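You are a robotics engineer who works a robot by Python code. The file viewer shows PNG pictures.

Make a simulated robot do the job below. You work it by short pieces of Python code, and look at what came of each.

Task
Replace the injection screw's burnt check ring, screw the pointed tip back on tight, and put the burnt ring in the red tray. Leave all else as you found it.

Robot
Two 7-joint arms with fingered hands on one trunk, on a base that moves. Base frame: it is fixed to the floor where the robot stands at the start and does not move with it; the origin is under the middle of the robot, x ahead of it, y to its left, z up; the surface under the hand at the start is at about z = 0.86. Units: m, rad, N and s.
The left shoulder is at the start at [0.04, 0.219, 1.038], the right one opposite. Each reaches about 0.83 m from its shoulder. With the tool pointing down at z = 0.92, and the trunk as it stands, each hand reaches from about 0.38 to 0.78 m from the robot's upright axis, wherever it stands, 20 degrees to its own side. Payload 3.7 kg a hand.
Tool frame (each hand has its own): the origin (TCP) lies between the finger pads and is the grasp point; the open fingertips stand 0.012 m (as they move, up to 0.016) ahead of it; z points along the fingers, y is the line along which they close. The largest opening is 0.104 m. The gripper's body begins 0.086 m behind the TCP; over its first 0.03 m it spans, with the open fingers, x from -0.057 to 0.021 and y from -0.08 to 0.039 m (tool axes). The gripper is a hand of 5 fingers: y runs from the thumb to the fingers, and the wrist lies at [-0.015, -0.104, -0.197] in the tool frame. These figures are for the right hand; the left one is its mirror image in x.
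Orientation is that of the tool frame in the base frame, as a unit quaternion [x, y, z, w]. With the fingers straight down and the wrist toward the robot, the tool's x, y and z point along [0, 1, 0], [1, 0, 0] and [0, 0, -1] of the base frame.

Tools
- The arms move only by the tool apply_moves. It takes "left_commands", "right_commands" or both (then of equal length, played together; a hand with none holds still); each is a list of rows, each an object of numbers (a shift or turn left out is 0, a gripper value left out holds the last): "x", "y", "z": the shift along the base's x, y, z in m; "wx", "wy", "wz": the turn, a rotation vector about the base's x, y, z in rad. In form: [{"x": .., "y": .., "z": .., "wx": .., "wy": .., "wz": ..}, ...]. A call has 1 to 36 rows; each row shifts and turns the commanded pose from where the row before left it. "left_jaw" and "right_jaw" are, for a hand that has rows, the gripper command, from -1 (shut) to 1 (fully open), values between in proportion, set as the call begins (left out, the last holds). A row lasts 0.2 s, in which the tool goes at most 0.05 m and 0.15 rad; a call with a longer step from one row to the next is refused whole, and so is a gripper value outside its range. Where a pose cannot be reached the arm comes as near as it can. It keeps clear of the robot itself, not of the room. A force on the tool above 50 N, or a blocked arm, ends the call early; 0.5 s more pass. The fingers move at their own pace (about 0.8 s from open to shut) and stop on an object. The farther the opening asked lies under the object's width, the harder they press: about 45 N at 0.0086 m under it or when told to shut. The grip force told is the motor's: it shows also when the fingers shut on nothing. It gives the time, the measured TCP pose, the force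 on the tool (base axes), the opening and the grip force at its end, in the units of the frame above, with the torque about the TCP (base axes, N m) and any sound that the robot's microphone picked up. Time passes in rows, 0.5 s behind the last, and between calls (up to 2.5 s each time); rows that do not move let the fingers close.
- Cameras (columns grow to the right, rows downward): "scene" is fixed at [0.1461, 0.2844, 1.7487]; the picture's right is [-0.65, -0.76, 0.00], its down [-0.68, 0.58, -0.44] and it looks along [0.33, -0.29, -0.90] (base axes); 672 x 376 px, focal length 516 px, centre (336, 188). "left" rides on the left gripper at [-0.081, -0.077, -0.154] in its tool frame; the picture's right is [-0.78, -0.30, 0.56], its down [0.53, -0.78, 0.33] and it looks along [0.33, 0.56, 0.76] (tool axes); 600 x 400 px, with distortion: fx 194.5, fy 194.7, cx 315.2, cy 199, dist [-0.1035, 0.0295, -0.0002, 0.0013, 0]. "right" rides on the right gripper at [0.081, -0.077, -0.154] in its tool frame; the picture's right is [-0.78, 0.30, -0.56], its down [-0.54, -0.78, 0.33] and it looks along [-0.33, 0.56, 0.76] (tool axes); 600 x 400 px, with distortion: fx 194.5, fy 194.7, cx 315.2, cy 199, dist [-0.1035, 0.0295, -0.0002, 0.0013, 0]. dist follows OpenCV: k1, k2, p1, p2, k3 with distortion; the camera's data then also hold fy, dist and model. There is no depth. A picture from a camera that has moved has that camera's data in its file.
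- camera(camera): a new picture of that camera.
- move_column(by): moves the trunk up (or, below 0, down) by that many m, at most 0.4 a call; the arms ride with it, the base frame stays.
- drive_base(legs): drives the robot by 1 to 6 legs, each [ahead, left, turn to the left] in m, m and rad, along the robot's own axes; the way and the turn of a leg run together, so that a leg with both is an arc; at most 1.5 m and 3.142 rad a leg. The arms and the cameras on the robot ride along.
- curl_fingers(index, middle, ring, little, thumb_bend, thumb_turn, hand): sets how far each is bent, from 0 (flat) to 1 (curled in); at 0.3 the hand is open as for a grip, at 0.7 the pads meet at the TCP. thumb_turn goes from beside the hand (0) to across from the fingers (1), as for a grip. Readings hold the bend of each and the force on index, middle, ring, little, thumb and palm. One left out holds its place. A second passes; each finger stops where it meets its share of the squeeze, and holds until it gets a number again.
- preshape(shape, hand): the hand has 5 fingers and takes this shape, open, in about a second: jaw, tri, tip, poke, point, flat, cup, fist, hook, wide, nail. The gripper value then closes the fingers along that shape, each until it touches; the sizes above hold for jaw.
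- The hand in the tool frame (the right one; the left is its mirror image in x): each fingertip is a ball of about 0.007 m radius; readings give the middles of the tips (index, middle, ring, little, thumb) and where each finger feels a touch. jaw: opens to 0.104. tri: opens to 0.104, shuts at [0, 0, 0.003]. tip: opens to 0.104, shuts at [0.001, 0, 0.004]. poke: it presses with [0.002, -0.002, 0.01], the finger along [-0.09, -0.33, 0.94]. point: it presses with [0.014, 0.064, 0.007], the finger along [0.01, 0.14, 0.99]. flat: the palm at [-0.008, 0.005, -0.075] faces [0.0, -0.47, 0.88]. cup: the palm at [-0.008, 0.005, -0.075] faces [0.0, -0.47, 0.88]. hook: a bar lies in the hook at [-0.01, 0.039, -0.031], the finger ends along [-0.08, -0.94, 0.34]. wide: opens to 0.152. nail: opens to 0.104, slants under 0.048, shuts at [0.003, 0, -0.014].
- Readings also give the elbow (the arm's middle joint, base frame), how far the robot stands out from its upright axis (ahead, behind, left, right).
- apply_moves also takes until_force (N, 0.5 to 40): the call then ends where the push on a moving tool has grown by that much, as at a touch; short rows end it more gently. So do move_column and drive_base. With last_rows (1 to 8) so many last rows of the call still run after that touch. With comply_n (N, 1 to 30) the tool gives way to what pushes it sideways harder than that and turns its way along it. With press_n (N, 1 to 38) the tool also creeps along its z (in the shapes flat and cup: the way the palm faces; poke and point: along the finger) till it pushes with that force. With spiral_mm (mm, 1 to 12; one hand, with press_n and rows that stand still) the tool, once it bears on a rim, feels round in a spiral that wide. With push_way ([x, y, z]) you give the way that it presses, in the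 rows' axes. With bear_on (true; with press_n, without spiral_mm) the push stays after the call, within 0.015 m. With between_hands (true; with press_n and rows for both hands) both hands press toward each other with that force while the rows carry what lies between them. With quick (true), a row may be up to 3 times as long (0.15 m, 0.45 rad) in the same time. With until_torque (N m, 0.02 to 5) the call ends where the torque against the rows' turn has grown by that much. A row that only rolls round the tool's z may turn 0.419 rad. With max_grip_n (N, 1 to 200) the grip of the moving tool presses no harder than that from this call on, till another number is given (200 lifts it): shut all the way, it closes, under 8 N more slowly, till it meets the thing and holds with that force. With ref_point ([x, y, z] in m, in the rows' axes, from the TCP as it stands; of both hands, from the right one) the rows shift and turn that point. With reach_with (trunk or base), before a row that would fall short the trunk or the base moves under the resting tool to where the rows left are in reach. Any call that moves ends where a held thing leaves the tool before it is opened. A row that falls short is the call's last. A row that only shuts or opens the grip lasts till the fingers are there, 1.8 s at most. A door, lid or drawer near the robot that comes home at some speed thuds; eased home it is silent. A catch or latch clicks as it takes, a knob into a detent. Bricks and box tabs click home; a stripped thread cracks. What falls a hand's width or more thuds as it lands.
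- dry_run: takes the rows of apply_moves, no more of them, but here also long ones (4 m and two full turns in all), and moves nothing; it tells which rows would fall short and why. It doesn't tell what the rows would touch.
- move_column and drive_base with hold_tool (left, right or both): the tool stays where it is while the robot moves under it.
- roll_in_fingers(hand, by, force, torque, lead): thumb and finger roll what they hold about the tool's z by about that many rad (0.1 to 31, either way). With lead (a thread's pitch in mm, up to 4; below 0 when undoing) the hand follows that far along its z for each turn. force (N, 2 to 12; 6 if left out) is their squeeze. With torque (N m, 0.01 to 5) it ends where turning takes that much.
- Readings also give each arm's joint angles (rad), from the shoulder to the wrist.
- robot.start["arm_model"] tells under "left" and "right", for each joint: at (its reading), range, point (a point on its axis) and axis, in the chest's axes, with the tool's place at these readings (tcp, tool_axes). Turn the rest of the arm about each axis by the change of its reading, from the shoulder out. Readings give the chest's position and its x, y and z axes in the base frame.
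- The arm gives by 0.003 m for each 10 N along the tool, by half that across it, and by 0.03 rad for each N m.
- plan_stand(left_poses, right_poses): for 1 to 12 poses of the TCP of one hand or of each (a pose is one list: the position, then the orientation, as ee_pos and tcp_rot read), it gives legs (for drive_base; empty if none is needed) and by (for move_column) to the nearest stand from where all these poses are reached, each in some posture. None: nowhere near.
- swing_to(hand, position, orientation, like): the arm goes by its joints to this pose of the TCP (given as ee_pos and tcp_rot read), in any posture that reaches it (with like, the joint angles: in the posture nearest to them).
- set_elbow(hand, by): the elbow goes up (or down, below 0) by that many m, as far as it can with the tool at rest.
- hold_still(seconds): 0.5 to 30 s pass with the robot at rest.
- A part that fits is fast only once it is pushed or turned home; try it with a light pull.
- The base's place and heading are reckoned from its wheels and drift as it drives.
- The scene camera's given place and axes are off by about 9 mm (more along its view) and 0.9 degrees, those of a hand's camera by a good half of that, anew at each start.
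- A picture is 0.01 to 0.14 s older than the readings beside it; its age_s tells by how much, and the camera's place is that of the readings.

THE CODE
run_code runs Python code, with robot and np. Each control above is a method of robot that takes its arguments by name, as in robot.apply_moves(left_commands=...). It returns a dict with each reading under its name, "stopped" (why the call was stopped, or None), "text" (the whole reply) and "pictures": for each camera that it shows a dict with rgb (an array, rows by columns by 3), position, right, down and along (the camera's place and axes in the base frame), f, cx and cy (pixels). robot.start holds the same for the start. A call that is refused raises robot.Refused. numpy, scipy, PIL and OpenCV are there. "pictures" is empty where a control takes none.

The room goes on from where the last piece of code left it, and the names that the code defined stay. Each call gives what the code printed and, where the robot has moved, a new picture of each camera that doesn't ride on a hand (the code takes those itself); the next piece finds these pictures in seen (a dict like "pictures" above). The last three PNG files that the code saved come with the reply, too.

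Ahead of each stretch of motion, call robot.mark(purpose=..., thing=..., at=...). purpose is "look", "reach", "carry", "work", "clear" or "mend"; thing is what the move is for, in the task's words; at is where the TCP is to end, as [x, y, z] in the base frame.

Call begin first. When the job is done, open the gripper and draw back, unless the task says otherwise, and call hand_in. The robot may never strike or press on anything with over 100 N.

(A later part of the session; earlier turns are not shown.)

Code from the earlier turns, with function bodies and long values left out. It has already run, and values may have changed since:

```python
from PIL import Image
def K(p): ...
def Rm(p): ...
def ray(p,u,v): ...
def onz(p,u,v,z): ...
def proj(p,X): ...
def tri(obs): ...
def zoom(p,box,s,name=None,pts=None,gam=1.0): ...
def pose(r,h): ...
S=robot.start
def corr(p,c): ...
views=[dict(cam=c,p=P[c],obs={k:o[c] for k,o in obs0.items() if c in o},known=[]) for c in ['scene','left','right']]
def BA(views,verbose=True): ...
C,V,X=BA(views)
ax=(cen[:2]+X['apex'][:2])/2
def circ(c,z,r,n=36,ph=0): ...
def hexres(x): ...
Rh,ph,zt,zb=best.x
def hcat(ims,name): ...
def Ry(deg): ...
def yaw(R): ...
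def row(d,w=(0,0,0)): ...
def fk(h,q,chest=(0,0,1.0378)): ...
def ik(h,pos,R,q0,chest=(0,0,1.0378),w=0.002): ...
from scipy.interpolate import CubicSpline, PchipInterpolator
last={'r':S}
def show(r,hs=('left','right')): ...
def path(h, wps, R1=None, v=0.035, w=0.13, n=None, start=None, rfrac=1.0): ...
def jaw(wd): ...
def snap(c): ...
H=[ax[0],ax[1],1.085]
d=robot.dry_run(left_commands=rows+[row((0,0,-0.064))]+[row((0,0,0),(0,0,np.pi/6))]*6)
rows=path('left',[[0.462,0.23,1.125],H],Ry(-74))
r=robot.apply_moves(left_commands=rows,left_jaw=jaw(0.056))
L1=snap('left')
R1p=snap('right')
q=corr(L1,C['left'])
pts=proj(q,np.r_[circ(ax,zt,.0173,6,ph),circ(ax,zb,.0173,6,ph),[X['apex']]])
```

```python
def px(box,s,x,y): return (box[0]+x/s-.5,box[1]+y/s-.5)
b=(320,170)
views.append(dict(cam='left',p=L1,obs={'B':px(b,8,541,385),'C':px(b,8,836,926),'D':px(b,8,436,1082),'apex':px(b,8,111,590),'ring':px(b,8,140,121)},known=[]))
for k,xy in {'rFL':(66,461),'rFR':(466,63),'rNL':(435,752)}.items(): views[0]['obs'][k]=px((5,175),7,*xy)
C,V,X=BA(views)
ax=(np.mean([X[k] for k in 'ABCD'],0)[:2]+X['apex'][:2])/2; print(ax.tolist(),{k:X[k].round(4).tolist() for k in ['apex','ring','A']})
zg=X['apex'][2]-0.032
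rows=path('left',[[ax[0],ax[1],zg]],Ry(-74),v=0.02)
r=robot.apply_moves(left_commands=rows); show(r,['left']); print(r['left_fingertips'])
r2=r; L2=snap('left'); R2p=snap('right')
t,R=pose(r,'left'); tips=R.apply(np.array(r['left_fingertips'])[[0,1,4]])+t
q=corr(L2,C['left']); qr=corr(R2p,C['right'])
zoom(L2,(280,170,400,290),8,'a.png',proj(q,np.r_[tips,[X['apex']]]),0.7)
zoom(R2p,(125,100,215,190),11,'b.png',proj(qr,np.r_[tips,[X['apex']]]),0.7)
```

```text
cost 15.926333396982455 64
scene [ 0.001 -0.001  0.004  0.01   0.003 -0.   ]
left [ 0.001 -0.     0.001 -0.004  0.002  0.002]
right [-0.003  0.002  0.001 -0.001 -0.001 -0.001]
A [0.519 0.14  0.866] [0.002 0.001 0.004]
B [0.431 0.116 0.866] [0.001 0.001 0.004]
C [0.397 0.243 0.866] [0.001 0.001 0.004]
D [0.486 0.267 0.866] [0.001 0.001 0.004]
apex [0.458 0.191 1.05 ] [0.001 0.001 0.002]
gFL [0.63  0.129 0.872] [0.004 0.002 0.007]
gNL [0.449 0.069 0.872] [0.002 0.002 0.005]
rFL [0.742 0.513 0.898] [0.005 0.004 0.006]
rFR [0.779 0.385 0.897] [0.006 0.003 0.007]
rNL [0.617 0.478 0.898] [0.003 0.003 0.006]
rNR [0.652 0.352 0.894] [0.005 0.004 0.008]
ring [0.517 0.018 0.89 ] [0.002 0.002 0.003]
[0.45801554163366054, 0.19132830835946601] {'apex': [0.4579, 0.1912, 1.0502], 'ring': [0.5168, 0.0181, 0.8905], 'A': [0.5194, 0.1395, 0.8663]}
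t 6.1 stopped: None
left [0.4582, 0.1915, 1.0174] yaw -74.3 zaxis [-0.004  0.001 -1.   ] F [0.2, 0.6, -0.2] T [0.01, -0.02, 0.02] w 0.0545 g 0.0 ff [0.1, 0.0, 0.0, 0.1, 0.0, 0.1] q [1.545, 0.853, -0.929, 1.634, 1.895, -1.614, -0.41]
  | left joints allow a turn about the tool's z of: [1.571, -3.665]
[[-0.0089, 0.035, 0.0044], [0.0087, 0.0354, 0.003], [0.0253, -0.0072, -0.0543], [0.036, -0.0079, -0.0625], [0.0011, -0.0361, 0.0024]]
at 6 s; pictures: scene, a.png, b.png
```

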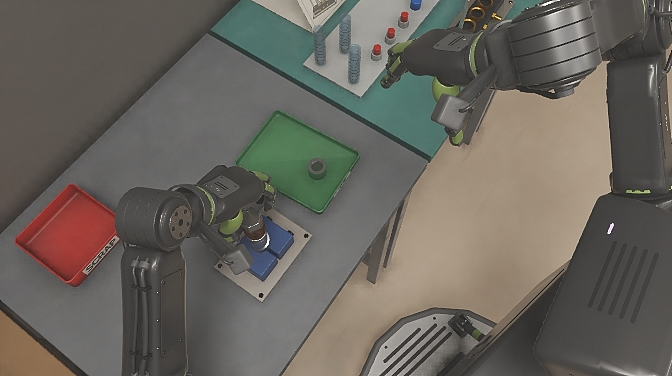

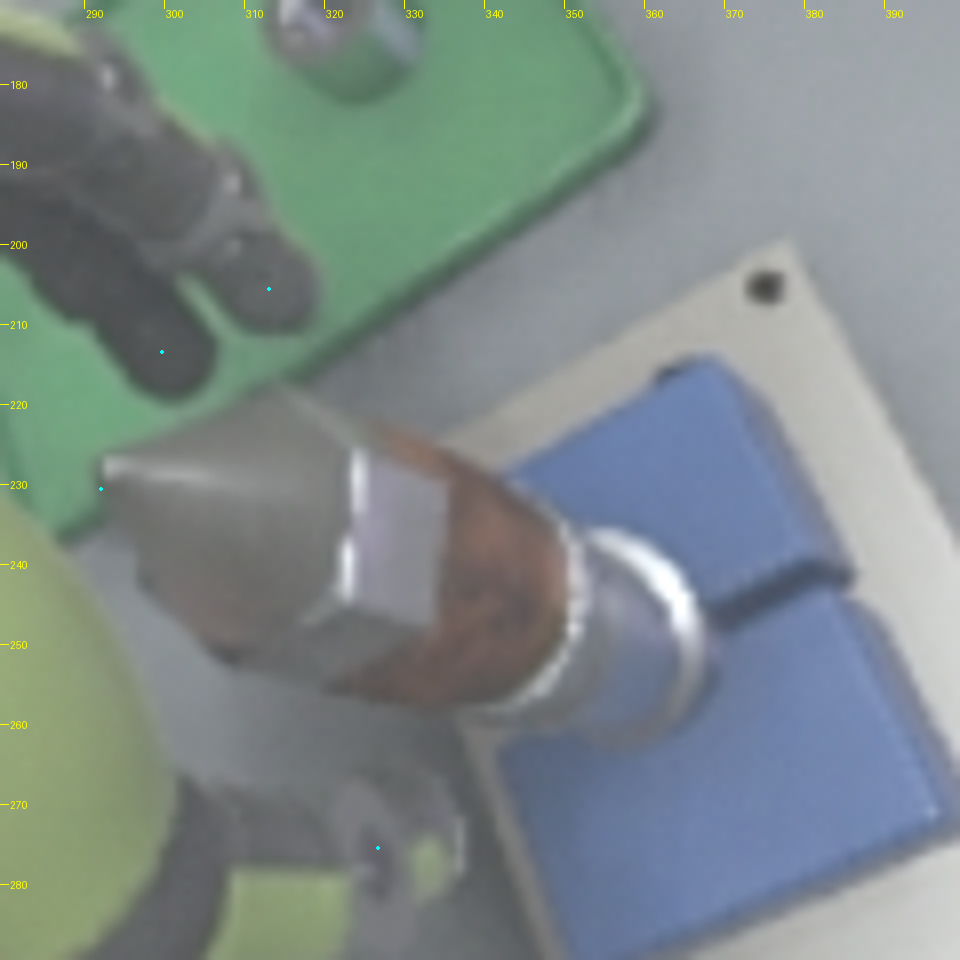

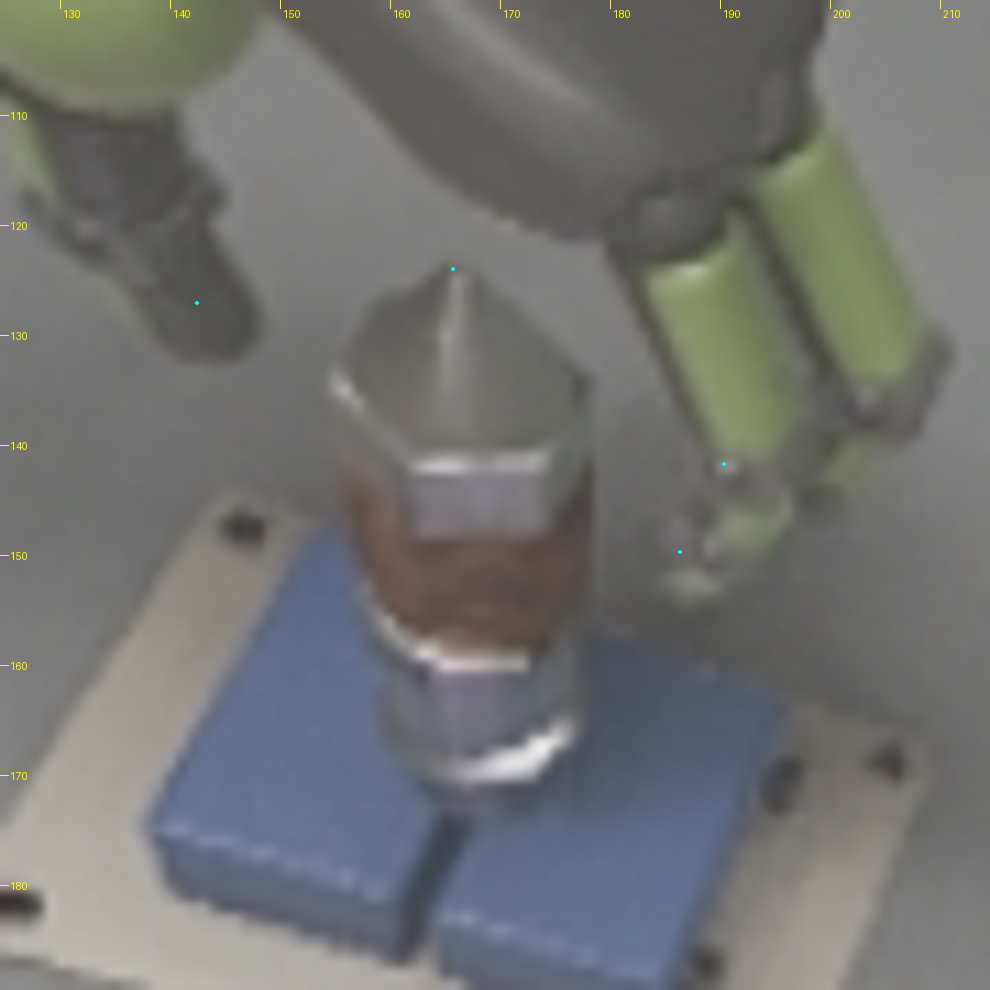

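```python
Z=row((0,0,0))
r=robot.apply_moves(left_commands=[Z],left_jaw=-1,max_grip_n=45); show(r,['left']); print(r['text'])
L3=snap('left'); R3=snap('right')
hcat([zoom(L3,(280,190,370,280),7,None,None,0.7),zoom(R3,(125,100,215,190),7,None,None,0.7)],'a.png')
```

```text
t 8.3 stopped: None
left [0.4608, 0.1915, 1.0171] yaw -73.9 zaxis [ 0.  0. -1.] F [4.2, 0.2, 1.2] T [-0.04, -0.03, 0.21] w 0.0192 g 44.7 ff [22.8, 25.8, 0.1, 0.0, 42.4, 0.0] q [1.543, 0.857, -0.927, 1.639, 1.888, -1.609, -0.407]
  | left joints allow a turn about the tool's z of: [1.571, -3.665]
clock: 8.3
left_ee_pos: [0.4608, 0.1915, 1.0171]
left_tcp_rot: [0.99, 0.14, 0.0, 0.0]
left_wrist_force: [4.2, 0.2, 1.2]
left_mean force: [0.66, -0.71, 0.2]
left_torque: [-0.04, -0.03, 0.21]
left_grip_width: 0.0192
left_grasp_force: 44.7
left_shape: tri
left_bend: [0.6, 0.62, 0.99, 1.0, 0.6, 1.0]
left_finger forces: [22.8, 25.8, 0.1, 0.0, 42.4, 0.0]
left_fingertips: [[-0.01, 0.0203, 0.0047], [0.008, 0.0189, 0.0027], [0.0239, -0.0061, -0.0626], [0.036, -0.008, -0.0667], [-0.0015, -0.018, 0.0016]]
left_touch: [[-0.0094, 0.0164, 0.0036], [0.0047, 0.016, 0.0042], -, -, [-0.0013, -0.0142, 0.0023]]
left_joint angles: [1.543, 0.857, -0.927, 1.639, 1.888, -1.609, -0.407]
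left_elbow: [0.2625, 0.4489, 1.0468]
right_ee_pos: [0.3603, -0.0404, 1.205]
right_tcp_rot: [0.708, 0.706, -0.002, -0.001]
right_wrist_force: [0.1, -0.2, 0.1]
right_mean force: [-0.08, 0.07, 0.06]
right_torque: [0.05, -0.01, 0.02]
right_grip_width: 0.1036
right_grasp_force: 0.1
right_shape: jaw
right_bend: [0.3, 0.3, 0.3, 0.3, 0.3, 0.97]
right_finger forces: [0.0, 0.1, 0.0, 0.0, 0.0, 0.0]
right_fingertips: [[0.0059, 0.0575, 0.0031], [-0.0107, 0.0587, 0.004], [-0.028, 0.0595, 0.0008], [-0.043, 0.0574, -0.019], [0.0003, -0.0588, 0.0015]]
right_joint angles: [2.309, 0.337, -1.157, 1.611, -1.454, 2.011, -1.824]
right_elbow: [0.2595, -0.3078, 1.2512]
left joints allow a turn about the tool's z of: [1.571, -3.665]
trunk travel left (down, up): [-0.275, 0.196]
robot x, y, heading: [-0.0005, 0.0026, 0.0]
stands out: [0.526, 0.408, 0.527, 0.377]
chest position: [0.0021, 0.0007, 1.0387]
chest axes: [[1.0, 0.0, -0.0025], [0.0, 1.0, -0.001], [0.0025, 0.001, 1.0]]
at 8 s; pictures: scene, a.png
```

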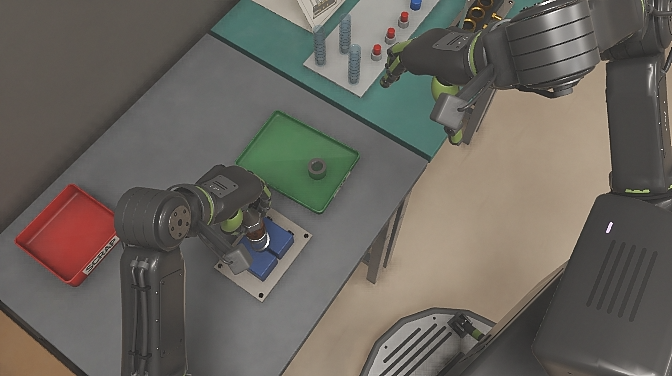

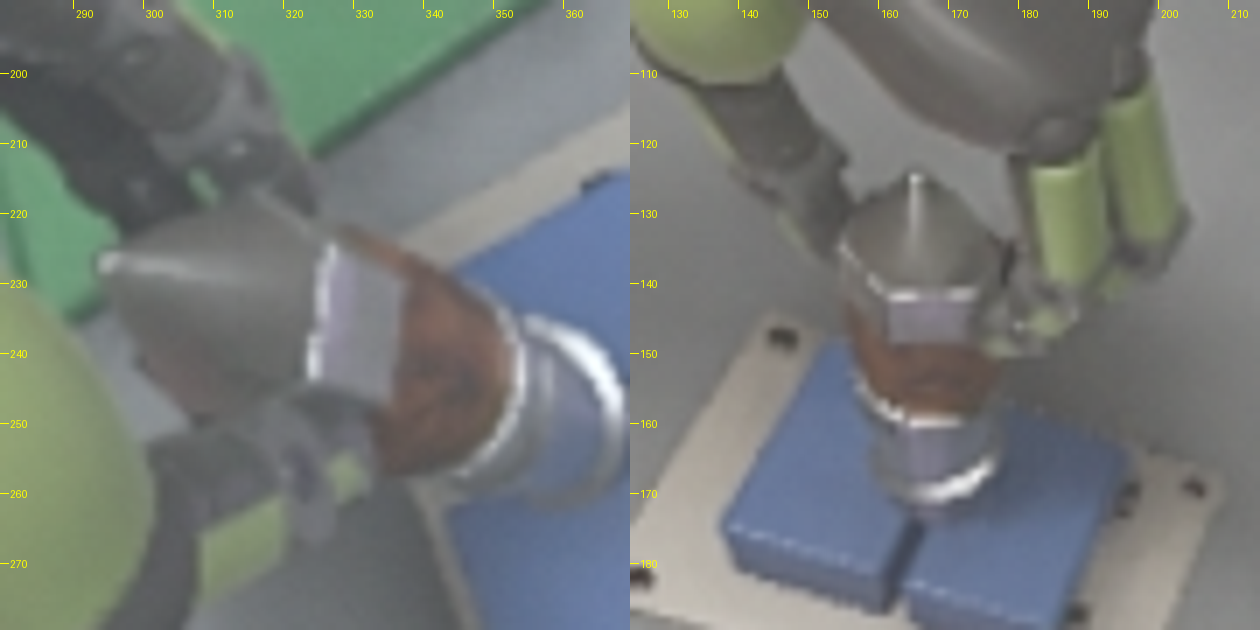

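```python
robot.mark(purpose='work',thing='pointed tip (unscrew)',at=[ax[0],ax[1],1.018])
def rolls(total,step,dz=0.0,ease=True):
    n=max(2,int(np.ceil(abs(total)/step*1.15))); u=np.linspace(0,1,n+1); s=0.3*(3*u**2-2*u**3)+0.7*u if ease else u
    return [row((0,0,dz*d),(0,0,total*d)) for d in np.diff(s)]
r=robot.apply_moves(left_commands=rolls(0.5,0.08),until_torque=0.8); show(r,['left']); print(r['left_fingertips'],r.get('left_touch'))
def look2(name='a.png'):
    global Lc,Rc
    Lc=snap('left'); Rc=snap('right')
    hcat([zoom(Lc,(280,190,370,280),7,None,None,0.7),zoom(Rc,(125,100,215,190),7,None,None,0.7)],name)
look2()
```

```text
t 10.4 stopped: None
left [0.4573, 0.1922, 1.0158] yaw -46.0 zaxis [ 0.  0. -1.] F [1.3, -0.3, -0.4] T [-0.19, -0.09, -0.19] w 0.0165 g 45.2 ff [25.6, 16.5, 0.0, 0.1, 40.4, 0.0] q [1.571, 0.944, -0.972, 1.857, 1.66, -1.503, 0.14]
  | left joints allow a turn about the tool's z of: [2.094, -3.316]
[[-0.0105, 0.0164, 0.004], [0.0097, 0.0171, 0.0026], [0.0243, -0.0048, -0.0657], [0.037, -0.0052, -0.0694], [0.0073, -0.0171, 0.0008]] [[-0.0082, 0.0137, 0.0037], [0.0059, 0.0123, 0.0058], None, None, [0.0054, -0.0139, 0.001]]
at 10 s; pictures: scene, a.png
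```

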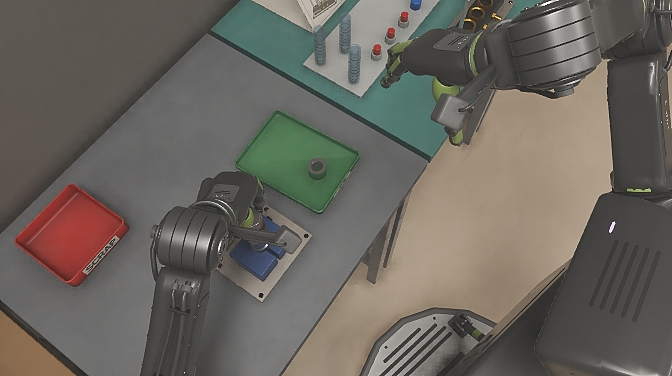

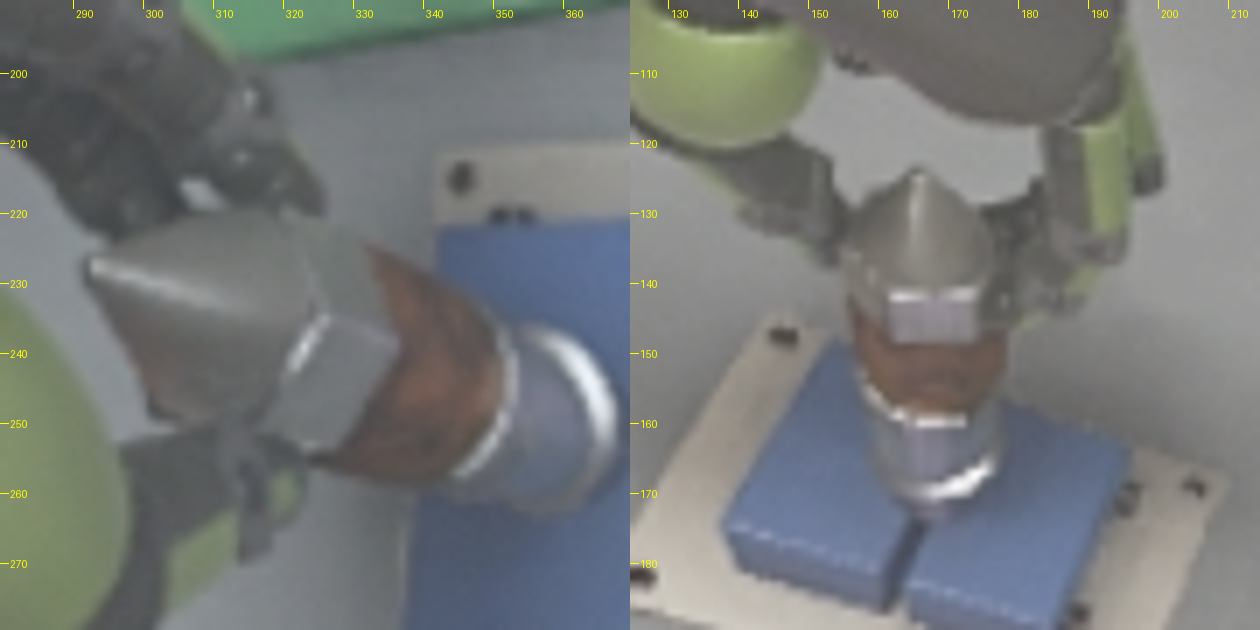

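```python
print(r['left_bend'])
r=robot.apply_moves(left_commands=rolls(0.3,0.08),until_torque=0.6); show(r,['left']); print(r['left_fingertips'],r.get('left_touch'),r['left_bend'])
look2()
```

```text
[0.62, 0.63, 1.0, 1.0, 0.62, 1.0]
t 11.9 stopped: None
left [0.4603, 0.1975, 1.0174] yaw -27.9 zaxis [ 0.002  0.004 -1.   ] F [5.9, 11.7, 2.1] T [-0.02, -0.14, 0.0] w 0.0166 g 45.6 ff [30.0, 15.6, 0.1, 0.1, 40.8, 0.2] q [1.616, 0.944, -1.012, 1.948, 1.491, -1.555, 0.501]
  | left joints allow a turn about the tool's z of: [2.443, -2.967]
[[-0.008, 0.0199, 0.0034], [0.009, 0.0111, 0.0022], [0.0243, -0.0048, -0.0657], [0.037, -0.0052, -0.0694], [-0.0102, -0.0186, 0.0022]] [[-0.0087, 0.0163, 0.0041], [0.005, 0.0081, 0.0066], None, None, [-0.0091, -0.0133, 0.0021]] [0.6, 0.69, 1.0, 1.0, 0.6, 0.97]
at 12 s; pictures: scene, a.png
```

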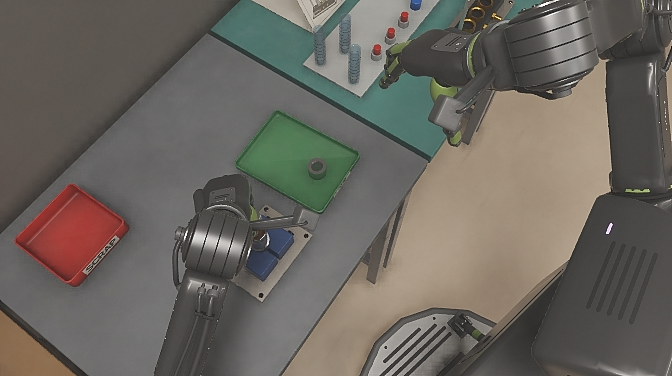

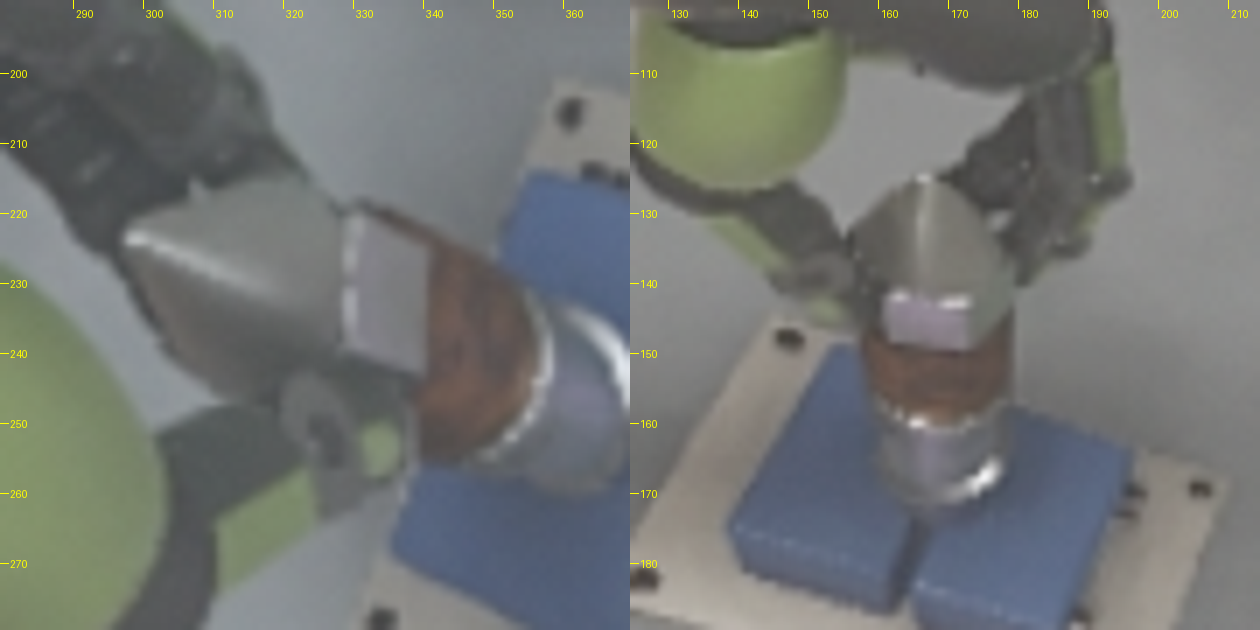

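```python
def hexpts(ph,dz=0,c=None):
    c=ax if c is None else c
    return np.r_[circ(c,zt+dz+.0005,.017,6,np.radians(ph)),circ(c,zb+dz+.001,.017,6,np.radians(ph))]
ims=[]
for p,cam,box in [(L3,'left',(285,205,365,275)),(Lc,'left',(285,205,365,275))]:
    ims.append(zoom(p,box,9,None,proj(corr(p,C[cam]),hexpts(16)),0.7))
hcat(ims,'a.png')
ims=[]
for p,cam,box in [(R3,'right',(145,118,190,180)),(Rc,'right',(145,118,190,180))]:
    ims.append(zoom(p,box,15,None,proj(corr(p,C[cam]),hexpts(16)),0.7))
hcat(ims,'b.png')
print(r['text'])
```

```text
clock: 11.9
left_ee_pos: [0.4603, 0.1975, 1.0174]
left_tcp_rot: [0.857, 0.516, 0.002, -0.001]
left_wrist_force: [5.9, 11.7, 2.1]
left_torque: [-0.02, -0.14, 0.0]
left_grip_width: 0.0166
left_grasp_force: 45.6
left_shape: tri
left_bend: [0.6, 0.69, 1.0, 1.0, 0.6, 0.97]
left_finger forces: [30.0, 15.6, 0.1, 0.1, 40.8, 0.2]
left_fingertips: [[-0.008, 0.0199, 0.0034], [0.009, 0.0111, 0.0022], [0.0243, -0.0048, -0.0657], [0.037, -0.0052, -0.0694], [-0.0102, -0.0186, 0.0022]]
left_touch: [[-0.0087, 0.0163, 0.0041], [0.005, 0.0081, 0.0066], -, -, [-0.0091, -0.0133, 0.0021]]
left_joint angles: [1.616, 0.944, -1.012, 1.948, 1.491, -1.555, 0.501]
left_elbow: [0.2395, 0.4664, 1.0612]
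right_ee_pos: [0.3592, -0.0381, 1.2049]
right_tcp_rot: [0.707, 0.707, -0.003, -0.001]
right_wrist_force: [1.0, 0.4, -0.4]
right_torque: [-0.03, -0.01, 0.04]
right_grip_width: 0.1036
right_grasp_force: 0.1
right_shape: jaw
right_bend: [0.3, 0.3, 0.3, 0.3, 0.3, 0.97]
right_finger forces: [0.1, 0.0, 0.0, 0.0, 0.0, 0.1]
right_fingertips: [[0.0059, 0.0575, 0.0031], [-0.0107, 0.0587, 0.004], [-0.028, 0.0595, 0.0008], [-0.043, 0.0574, -0.019], [0.0003, -0.0588, 0.0015]]
right_joint angles: [2.304, 0.344, -1.157, 1.625, -1.454, 2.007, -1.817]
right_elbow: [0.2603, -0.3073, 1.2514]
left joints allow a turn about the tool's z of: [2.443, -2.967]
trunk travel left (down, up): [-0.28, 0.192]
robot x, y, heading: [-0.0005, 0.0028, 0.0]
stands out: [0.515, 0.407, 0.546, 0.376]
chest position: [0.0032, 0.0031, 1.0419]
chest axes: [[1.0, 0.0008, -0.0023], [-0.0008, 1.0, -0.0036], [0.0023, 0.0036, 1.0]]
at 12 s; pictures: a.png, b.png
```

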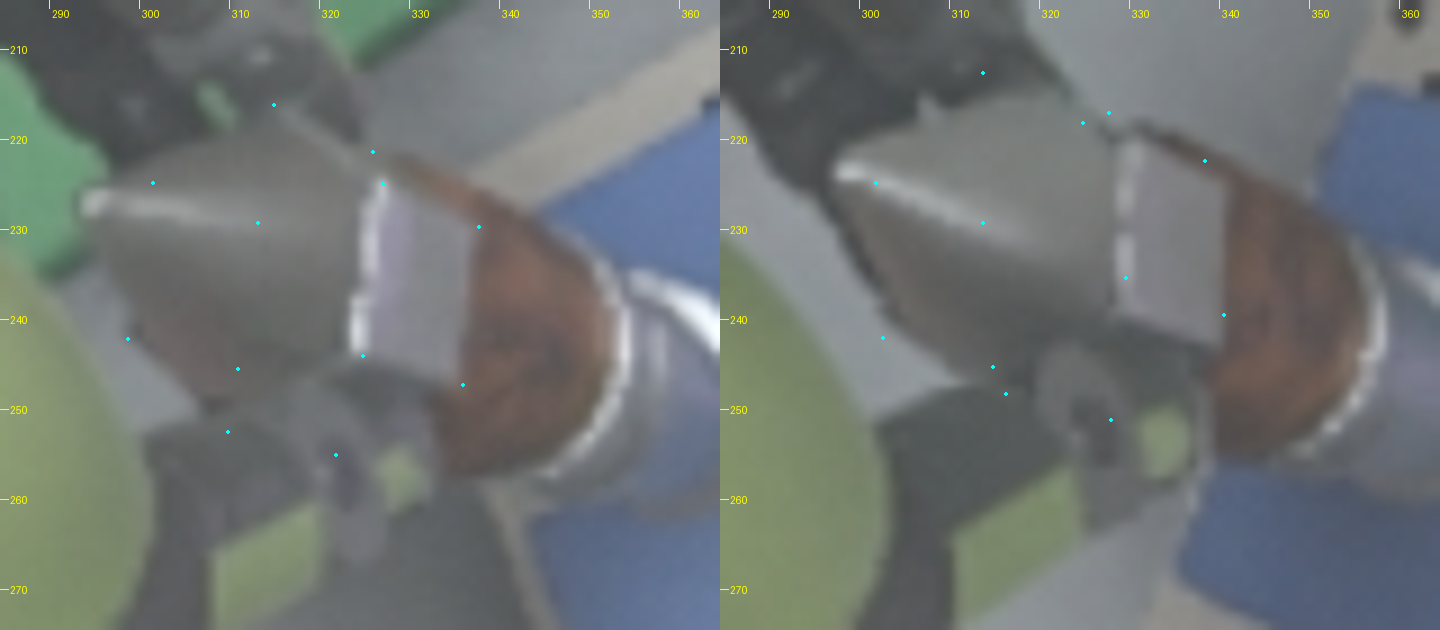

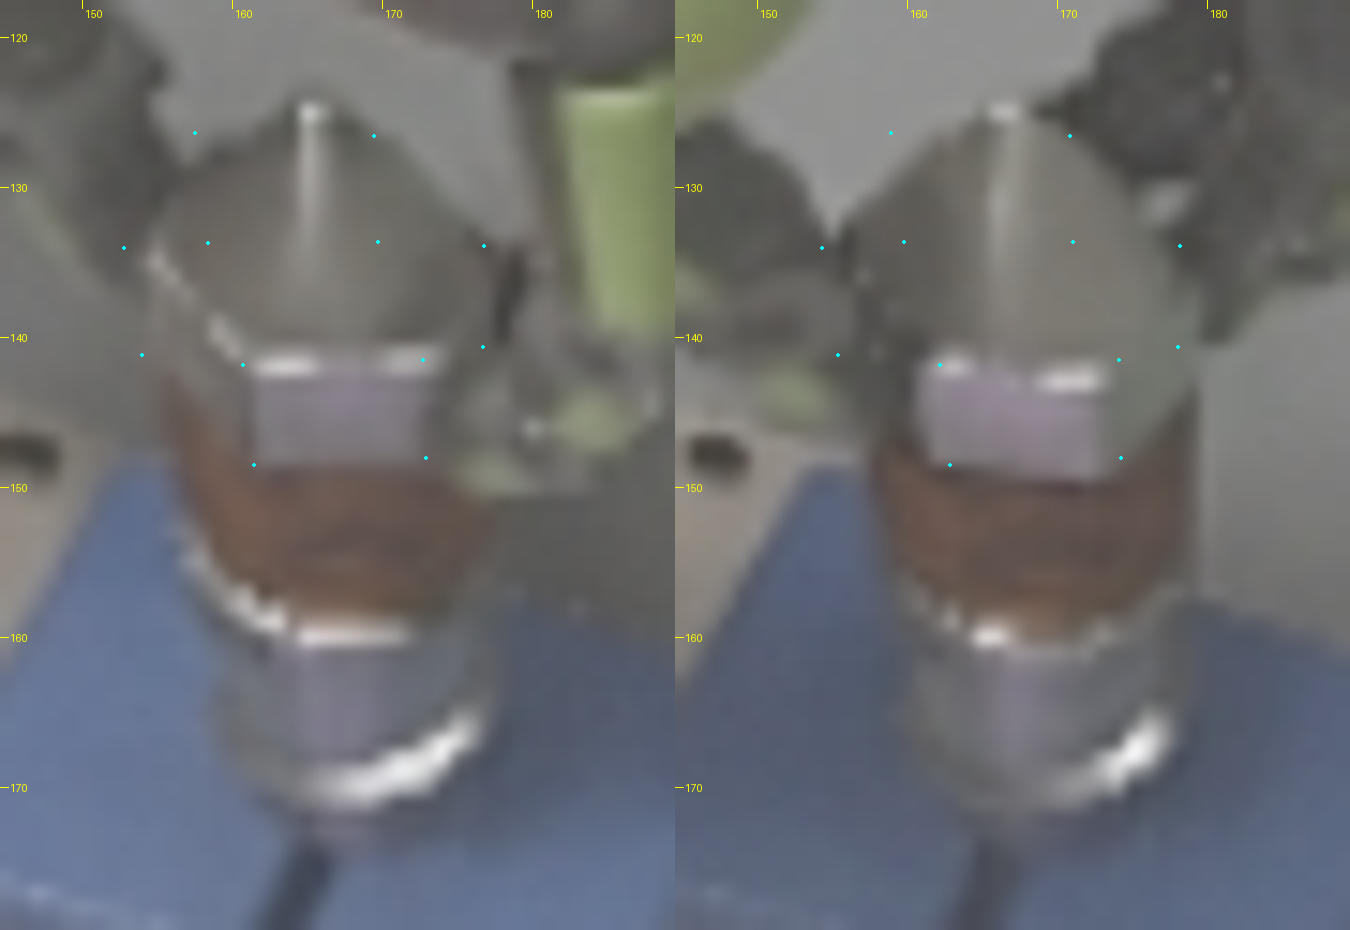

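```python
robot.mark(purpose='mend',thing='pointed tip (grip slid off centre)',at=[ax[0],ax[1],1.018])
r=robot.apply_moves(left_commands=[Z,row((0,0,0),(0,0,np.radians(4)))],left_jaw=jaw(0.046)); show(r,['left']); print(r['left_fingertips'])
look2()
def fitimg(p,ph,dz=0,name='b.png'):
    zoom(p,(285,200,365,275),12,name,proj(corr(p,C['left']),hexpts(ph,dz)),0.7)
fitimg(Lc,6)
```

```text
t 15.1 stopped: None
left [0.4569, 0.1905, 1.0162] yaw -24.5 zaxis [-0.001  0.002 -1.   ] F [-0.9, -0.8, -0.1] T [0.0, 0.03, -0.01] w 0.0457 g 0.1 ff [0.0, 0.0, 0.1, 0.0, 0.0, 0.0] q [1.625, 0.934, -1.021, 1.967, 1.464, -1.576, 0.585]
  | left joints allow a turn about the tool's z of: [2.618, -2.967]
[[-0.0083, 0.0304, 0.0041], [0.0085, 0.0284, 0.0038], [0.0248, -0.0065, -0.056], [0.0357, -0.0083, -0.0619], [-0.0004, -0.0313, 0.0036]]
at 15 s; pictures: scene, a.png, b.png
```

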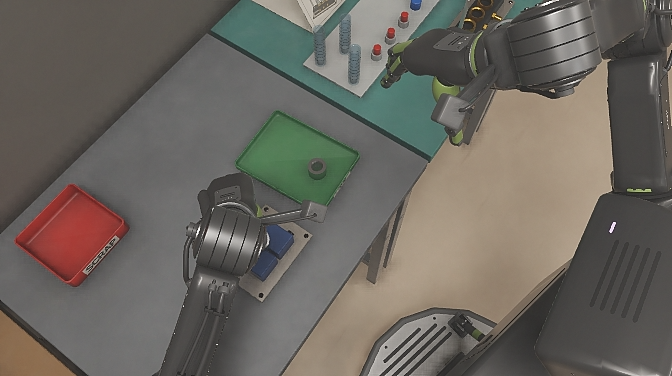

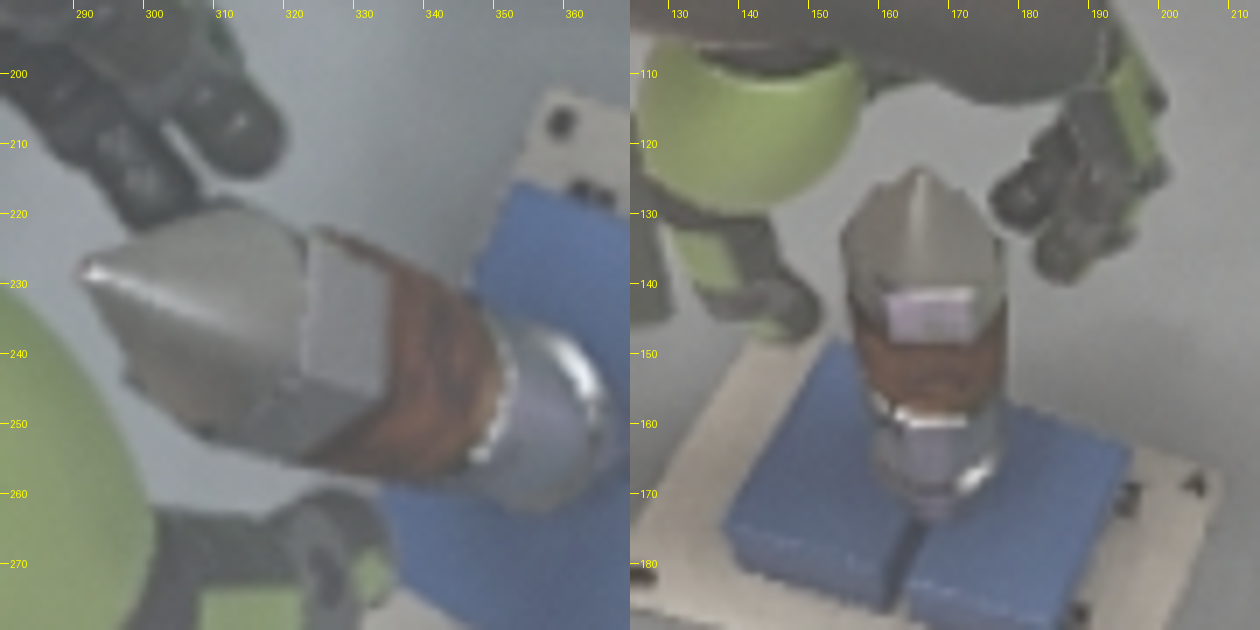

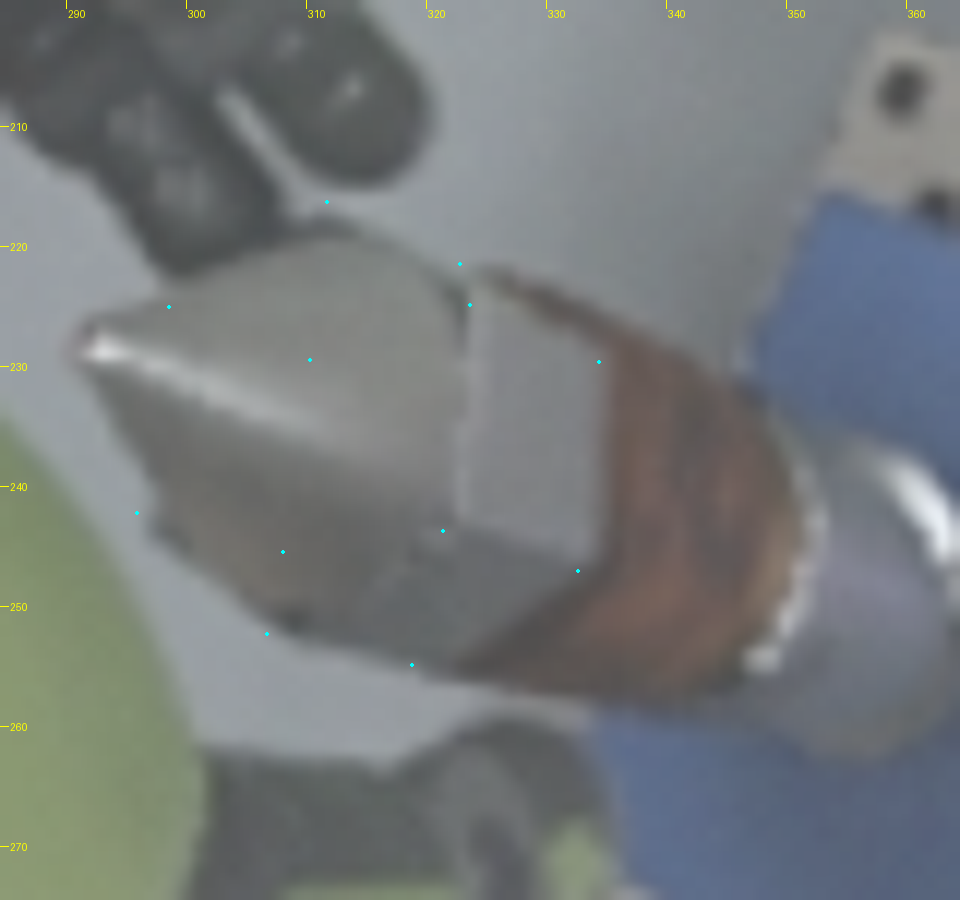

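```python
r=robot.apply_moves(left_commands=[row((0.0005,0.0004,0.002),(0,0,np.radians(4))),Z,Z,Z],left_jaw=-1,max_grip_n=15); show(r,['left']); print(r['left_fingertips'],r.get('left_touch'),r['left_bend'],r.get('left_mean force'))
look2()
```

```text
t 17.1 stopped: None
left [0.459, 0.1923, 1.0184] yaw -20.4 zaxis [-0.004 -0.001 -1.   ] F [2.4, 2.0, 0.6] T [0.0, -0.06, 0.02] w 0.0236 g 14.9 ff [8.1, 7.2, 0.1, 0.0, 14.4, 0.1] q [1.639, 0.923, -1.03, 1.977, 1.435, -1.606, 0.665]
  | left joints allow a turn about the tool's z of: [2.618, -2.793]
[[-0.01, 0.0189, 0.0031], [0.0088, 0.0187, 0.0047], [0.0255, -0.0063, -0.0632], [0.0359, -0.0065, -0.0691], [-0.0004, -0.0209, 0.0031]] [[-0.01, 0.0152, 0.0032], [0.0072, 0.0152, 0.0047], None, None, [-0.0006, -0.0153, 0.0032]] [0.6, 0.61, 1.0, 1.0, 0.61, 1.0] [0.69, 0.3, 0.07]
at 17 s; pictures: scene, a.png
```

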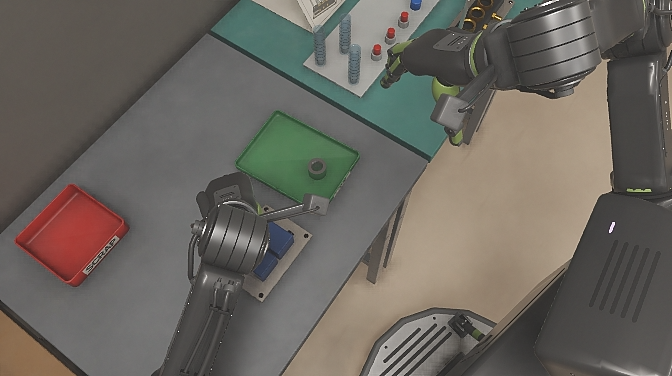

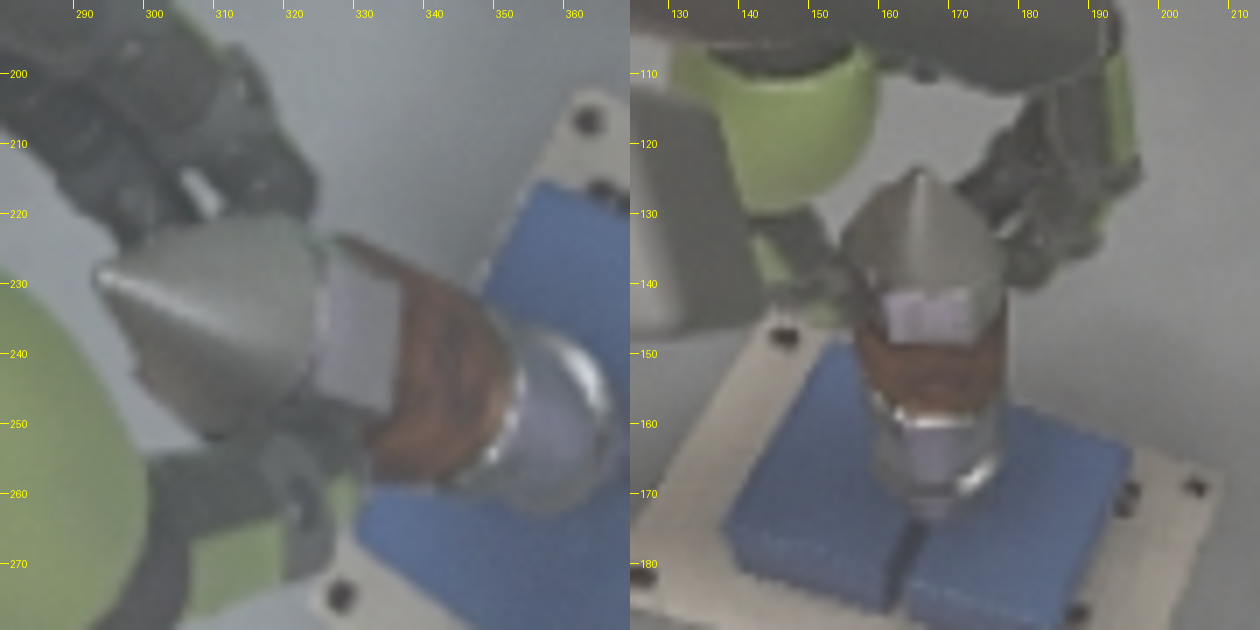

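```python
robot.mark(purpose='work',thing='pointed tip (unscrew)',at=[ax[0],ax[1],1.02])
rows=rolls(np.radians(120),0.17)
d=robot.dry_run(left_commands=rows); print(d['text'])
assert 'every row' in d['text']
r=robot.apply_moves(left_commands=rows,press_n=3,push_way=[0,0,1],until_torque=0.4); show(r,['left']); print(r['left_fingertips'],r.get('left_touch'))
look2()
```

```text
every row is in reach
left fingertips at the last pose, as now bent (base frame): [[0.464, 0.212, 1.015], [0.446, 0.209, 1.015], [0.434, 0.182, 1.083], [0.423, 0.179, 1.088], [0.461, 0.172, 1.016]]
t 20.6 stopped: None
left [0.4551, 0.1901, 1.0191] yaw 99.6 zaxis [-0.008 -0.003 -1.   ] F [-6.7, 0.0, -4.3] T [0.07, 0.05, -0.04] w 0.0217 g 15.5 ff [7.6, 7.3, 0.0, 0.1, 13.2, 0.1] q [2.306, 0.346, -2.077, 1.501, 1.97, -2.03, 2.616]
  | left joints allow a turn about the tool's z of: [4.712, -0.698]
[[-0.0094, 0.0194, 0.0047], [0.01, 0.017, 0.0041], [0.0245, -0.0032, -0.0665], [0.0364, -0.0049, -0.0706], [0.0022, -0.0196, 0.0025]] [[-0.0088, 0.0137, 0.0045], [0.006, 0.0148, 0.0051], None, None, [0.0005, -0.016, 0.0029]]
at 21 s; pictures: scene, a.png
```

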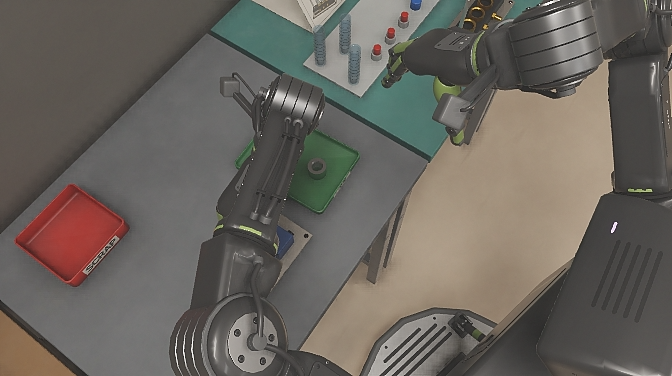

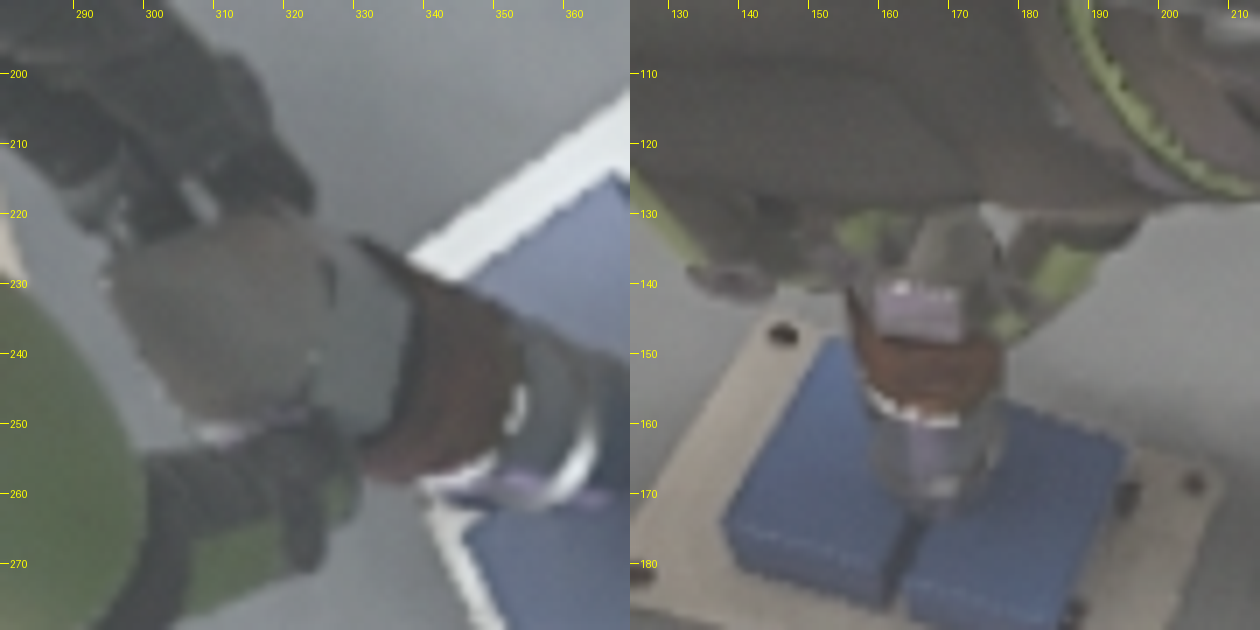

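```python
ax=np.array([0.4583,0.1908])
def rewind(deg,wd=0.05):
    r=robot.apply_moves(left_commands=[Z]+rolls(np.radians(deg),0.26),left_jaw=jaw(wd)); show(r,['left']); return r
def regrip(z,f=15,dyaw=0):
    t,R=pose(last['r'],'left'); d=np.array([ax[0],ax[1],z])-t
    r=robot.apply_moves(left_commands=[row(d,(0,0,np.radians(dyaw))),Z,Z],left_jaw=-1,max_grip_n=f); show(r,['left']); print(r['left_fingertips'],r.get('left_touch')); return r
def undo(deg):
    r=robot.apply_moves(left_commands=rolls(np.radians(deg),0.19),press_n=3,push_way=[0,0,1],until_torque=0.4); show(r,['left']); print(r['left_fingertips'],r.get('left_touch')); return r
r=rewind(-183)
Lc=snap('left'); fitimg(Lc,6,0.001)
```

```text
t 26.6 stopped: None
left [0.4578, 0.192, 1.0225] yaw -83.5 zaxis [-0.     0.004 -1.   ] F [-0.5, -0.6, 0.4] T [0.01, 0.01, 0.0] w 0.0502 g 0.1 ff [0.1, 0.0, 0.1, 0.0, 0.1, 0.0] q [2.035, 0.908, -1.665, 1.56, 2.3, -1.374, -0.759]
  | left joints allow a turn about the tool's z of: [1.396, -3.84]
at 27 s; pictures: scene, b.png
```

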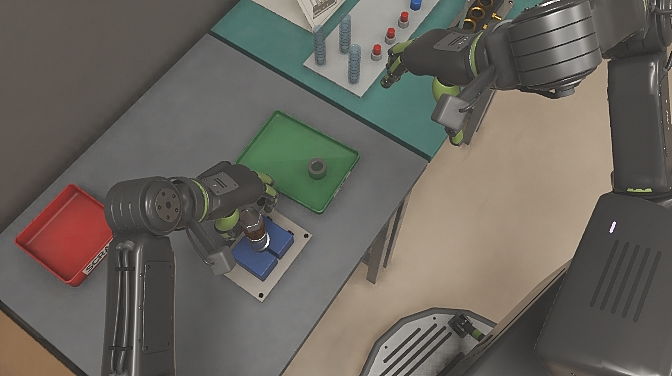

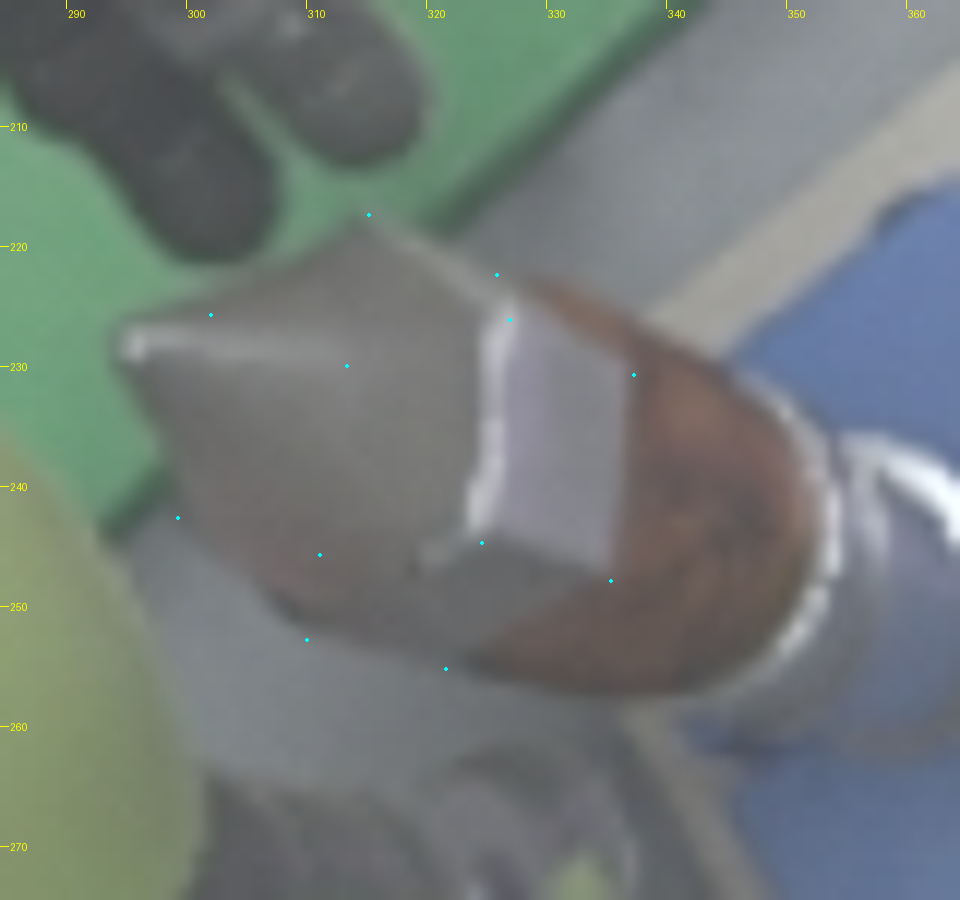

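```python
r=regrip(1.0198)
r=undo(150)
look2()
```

```text
t 27.7 stopped: None
left [0.4581, 0.1921, 1.0196] yaw -83.5 zaxis [-0.     0.004 -1.   ] F [-0.5, -1.1, 0.0] T [0.0, 0.0, 0.0] w 0.0266 g 0.7 ff [0.9, 1.4, 0.0, 0.1, 0.9, 0.0] q [2.032, 0.909, -1.665, 1.569, 2.297, -1.365, -0.757]
  | left joints allow a turn about the tool's z of: [1.571, -3.84]
[[-0.0088, 0.0213, 0.0029], [0.0094, 0.0216, 0.0038], [0.0252, -0.0073, -0.0551], [0.0365, -0.0089, -0.0605], [0.0002, -0.0221, 0.0025]] [[-0.0089, 0.0151, 0.0035], [0.0075, 0.0149, 0.0032], None, None, [0.0001, -0.0148, 0.0026]]
t 31.3 stopped: None
left [0.4558, 0.1913, 1.02] yaw 66.7 zaxis [ 0.001 -0.004 -1.   ] F [-8.2, 1.4, -3.2] T [0.02, 0.05, -0.05] w 0.023 g 14.8 ff [6.3, 7.9, 0.0, 0.0, 14.3, 0.0] q [2.316, 0.504, -1.951, 1.772, 1.698, -1.892, 2.215]
  | left joints allow a turn about the tool's z of: [4.014, -1.222]
[[-0.0083, 0.019, 0.0024], [0.0102, 0.0171, 0.0033], [0.0246, -0.0041, -0.0654], [0.0375, -0.0052, -0.0707], [0.0007, -0.0197, 0.0024]] [[-0.0082, 0.0141, 0.003], [0.0065, 0.0146, 0.0056], None, None, [0.0008, -0.0149, 0.0033]]
at 31 s; pictures: scene, a.png
```

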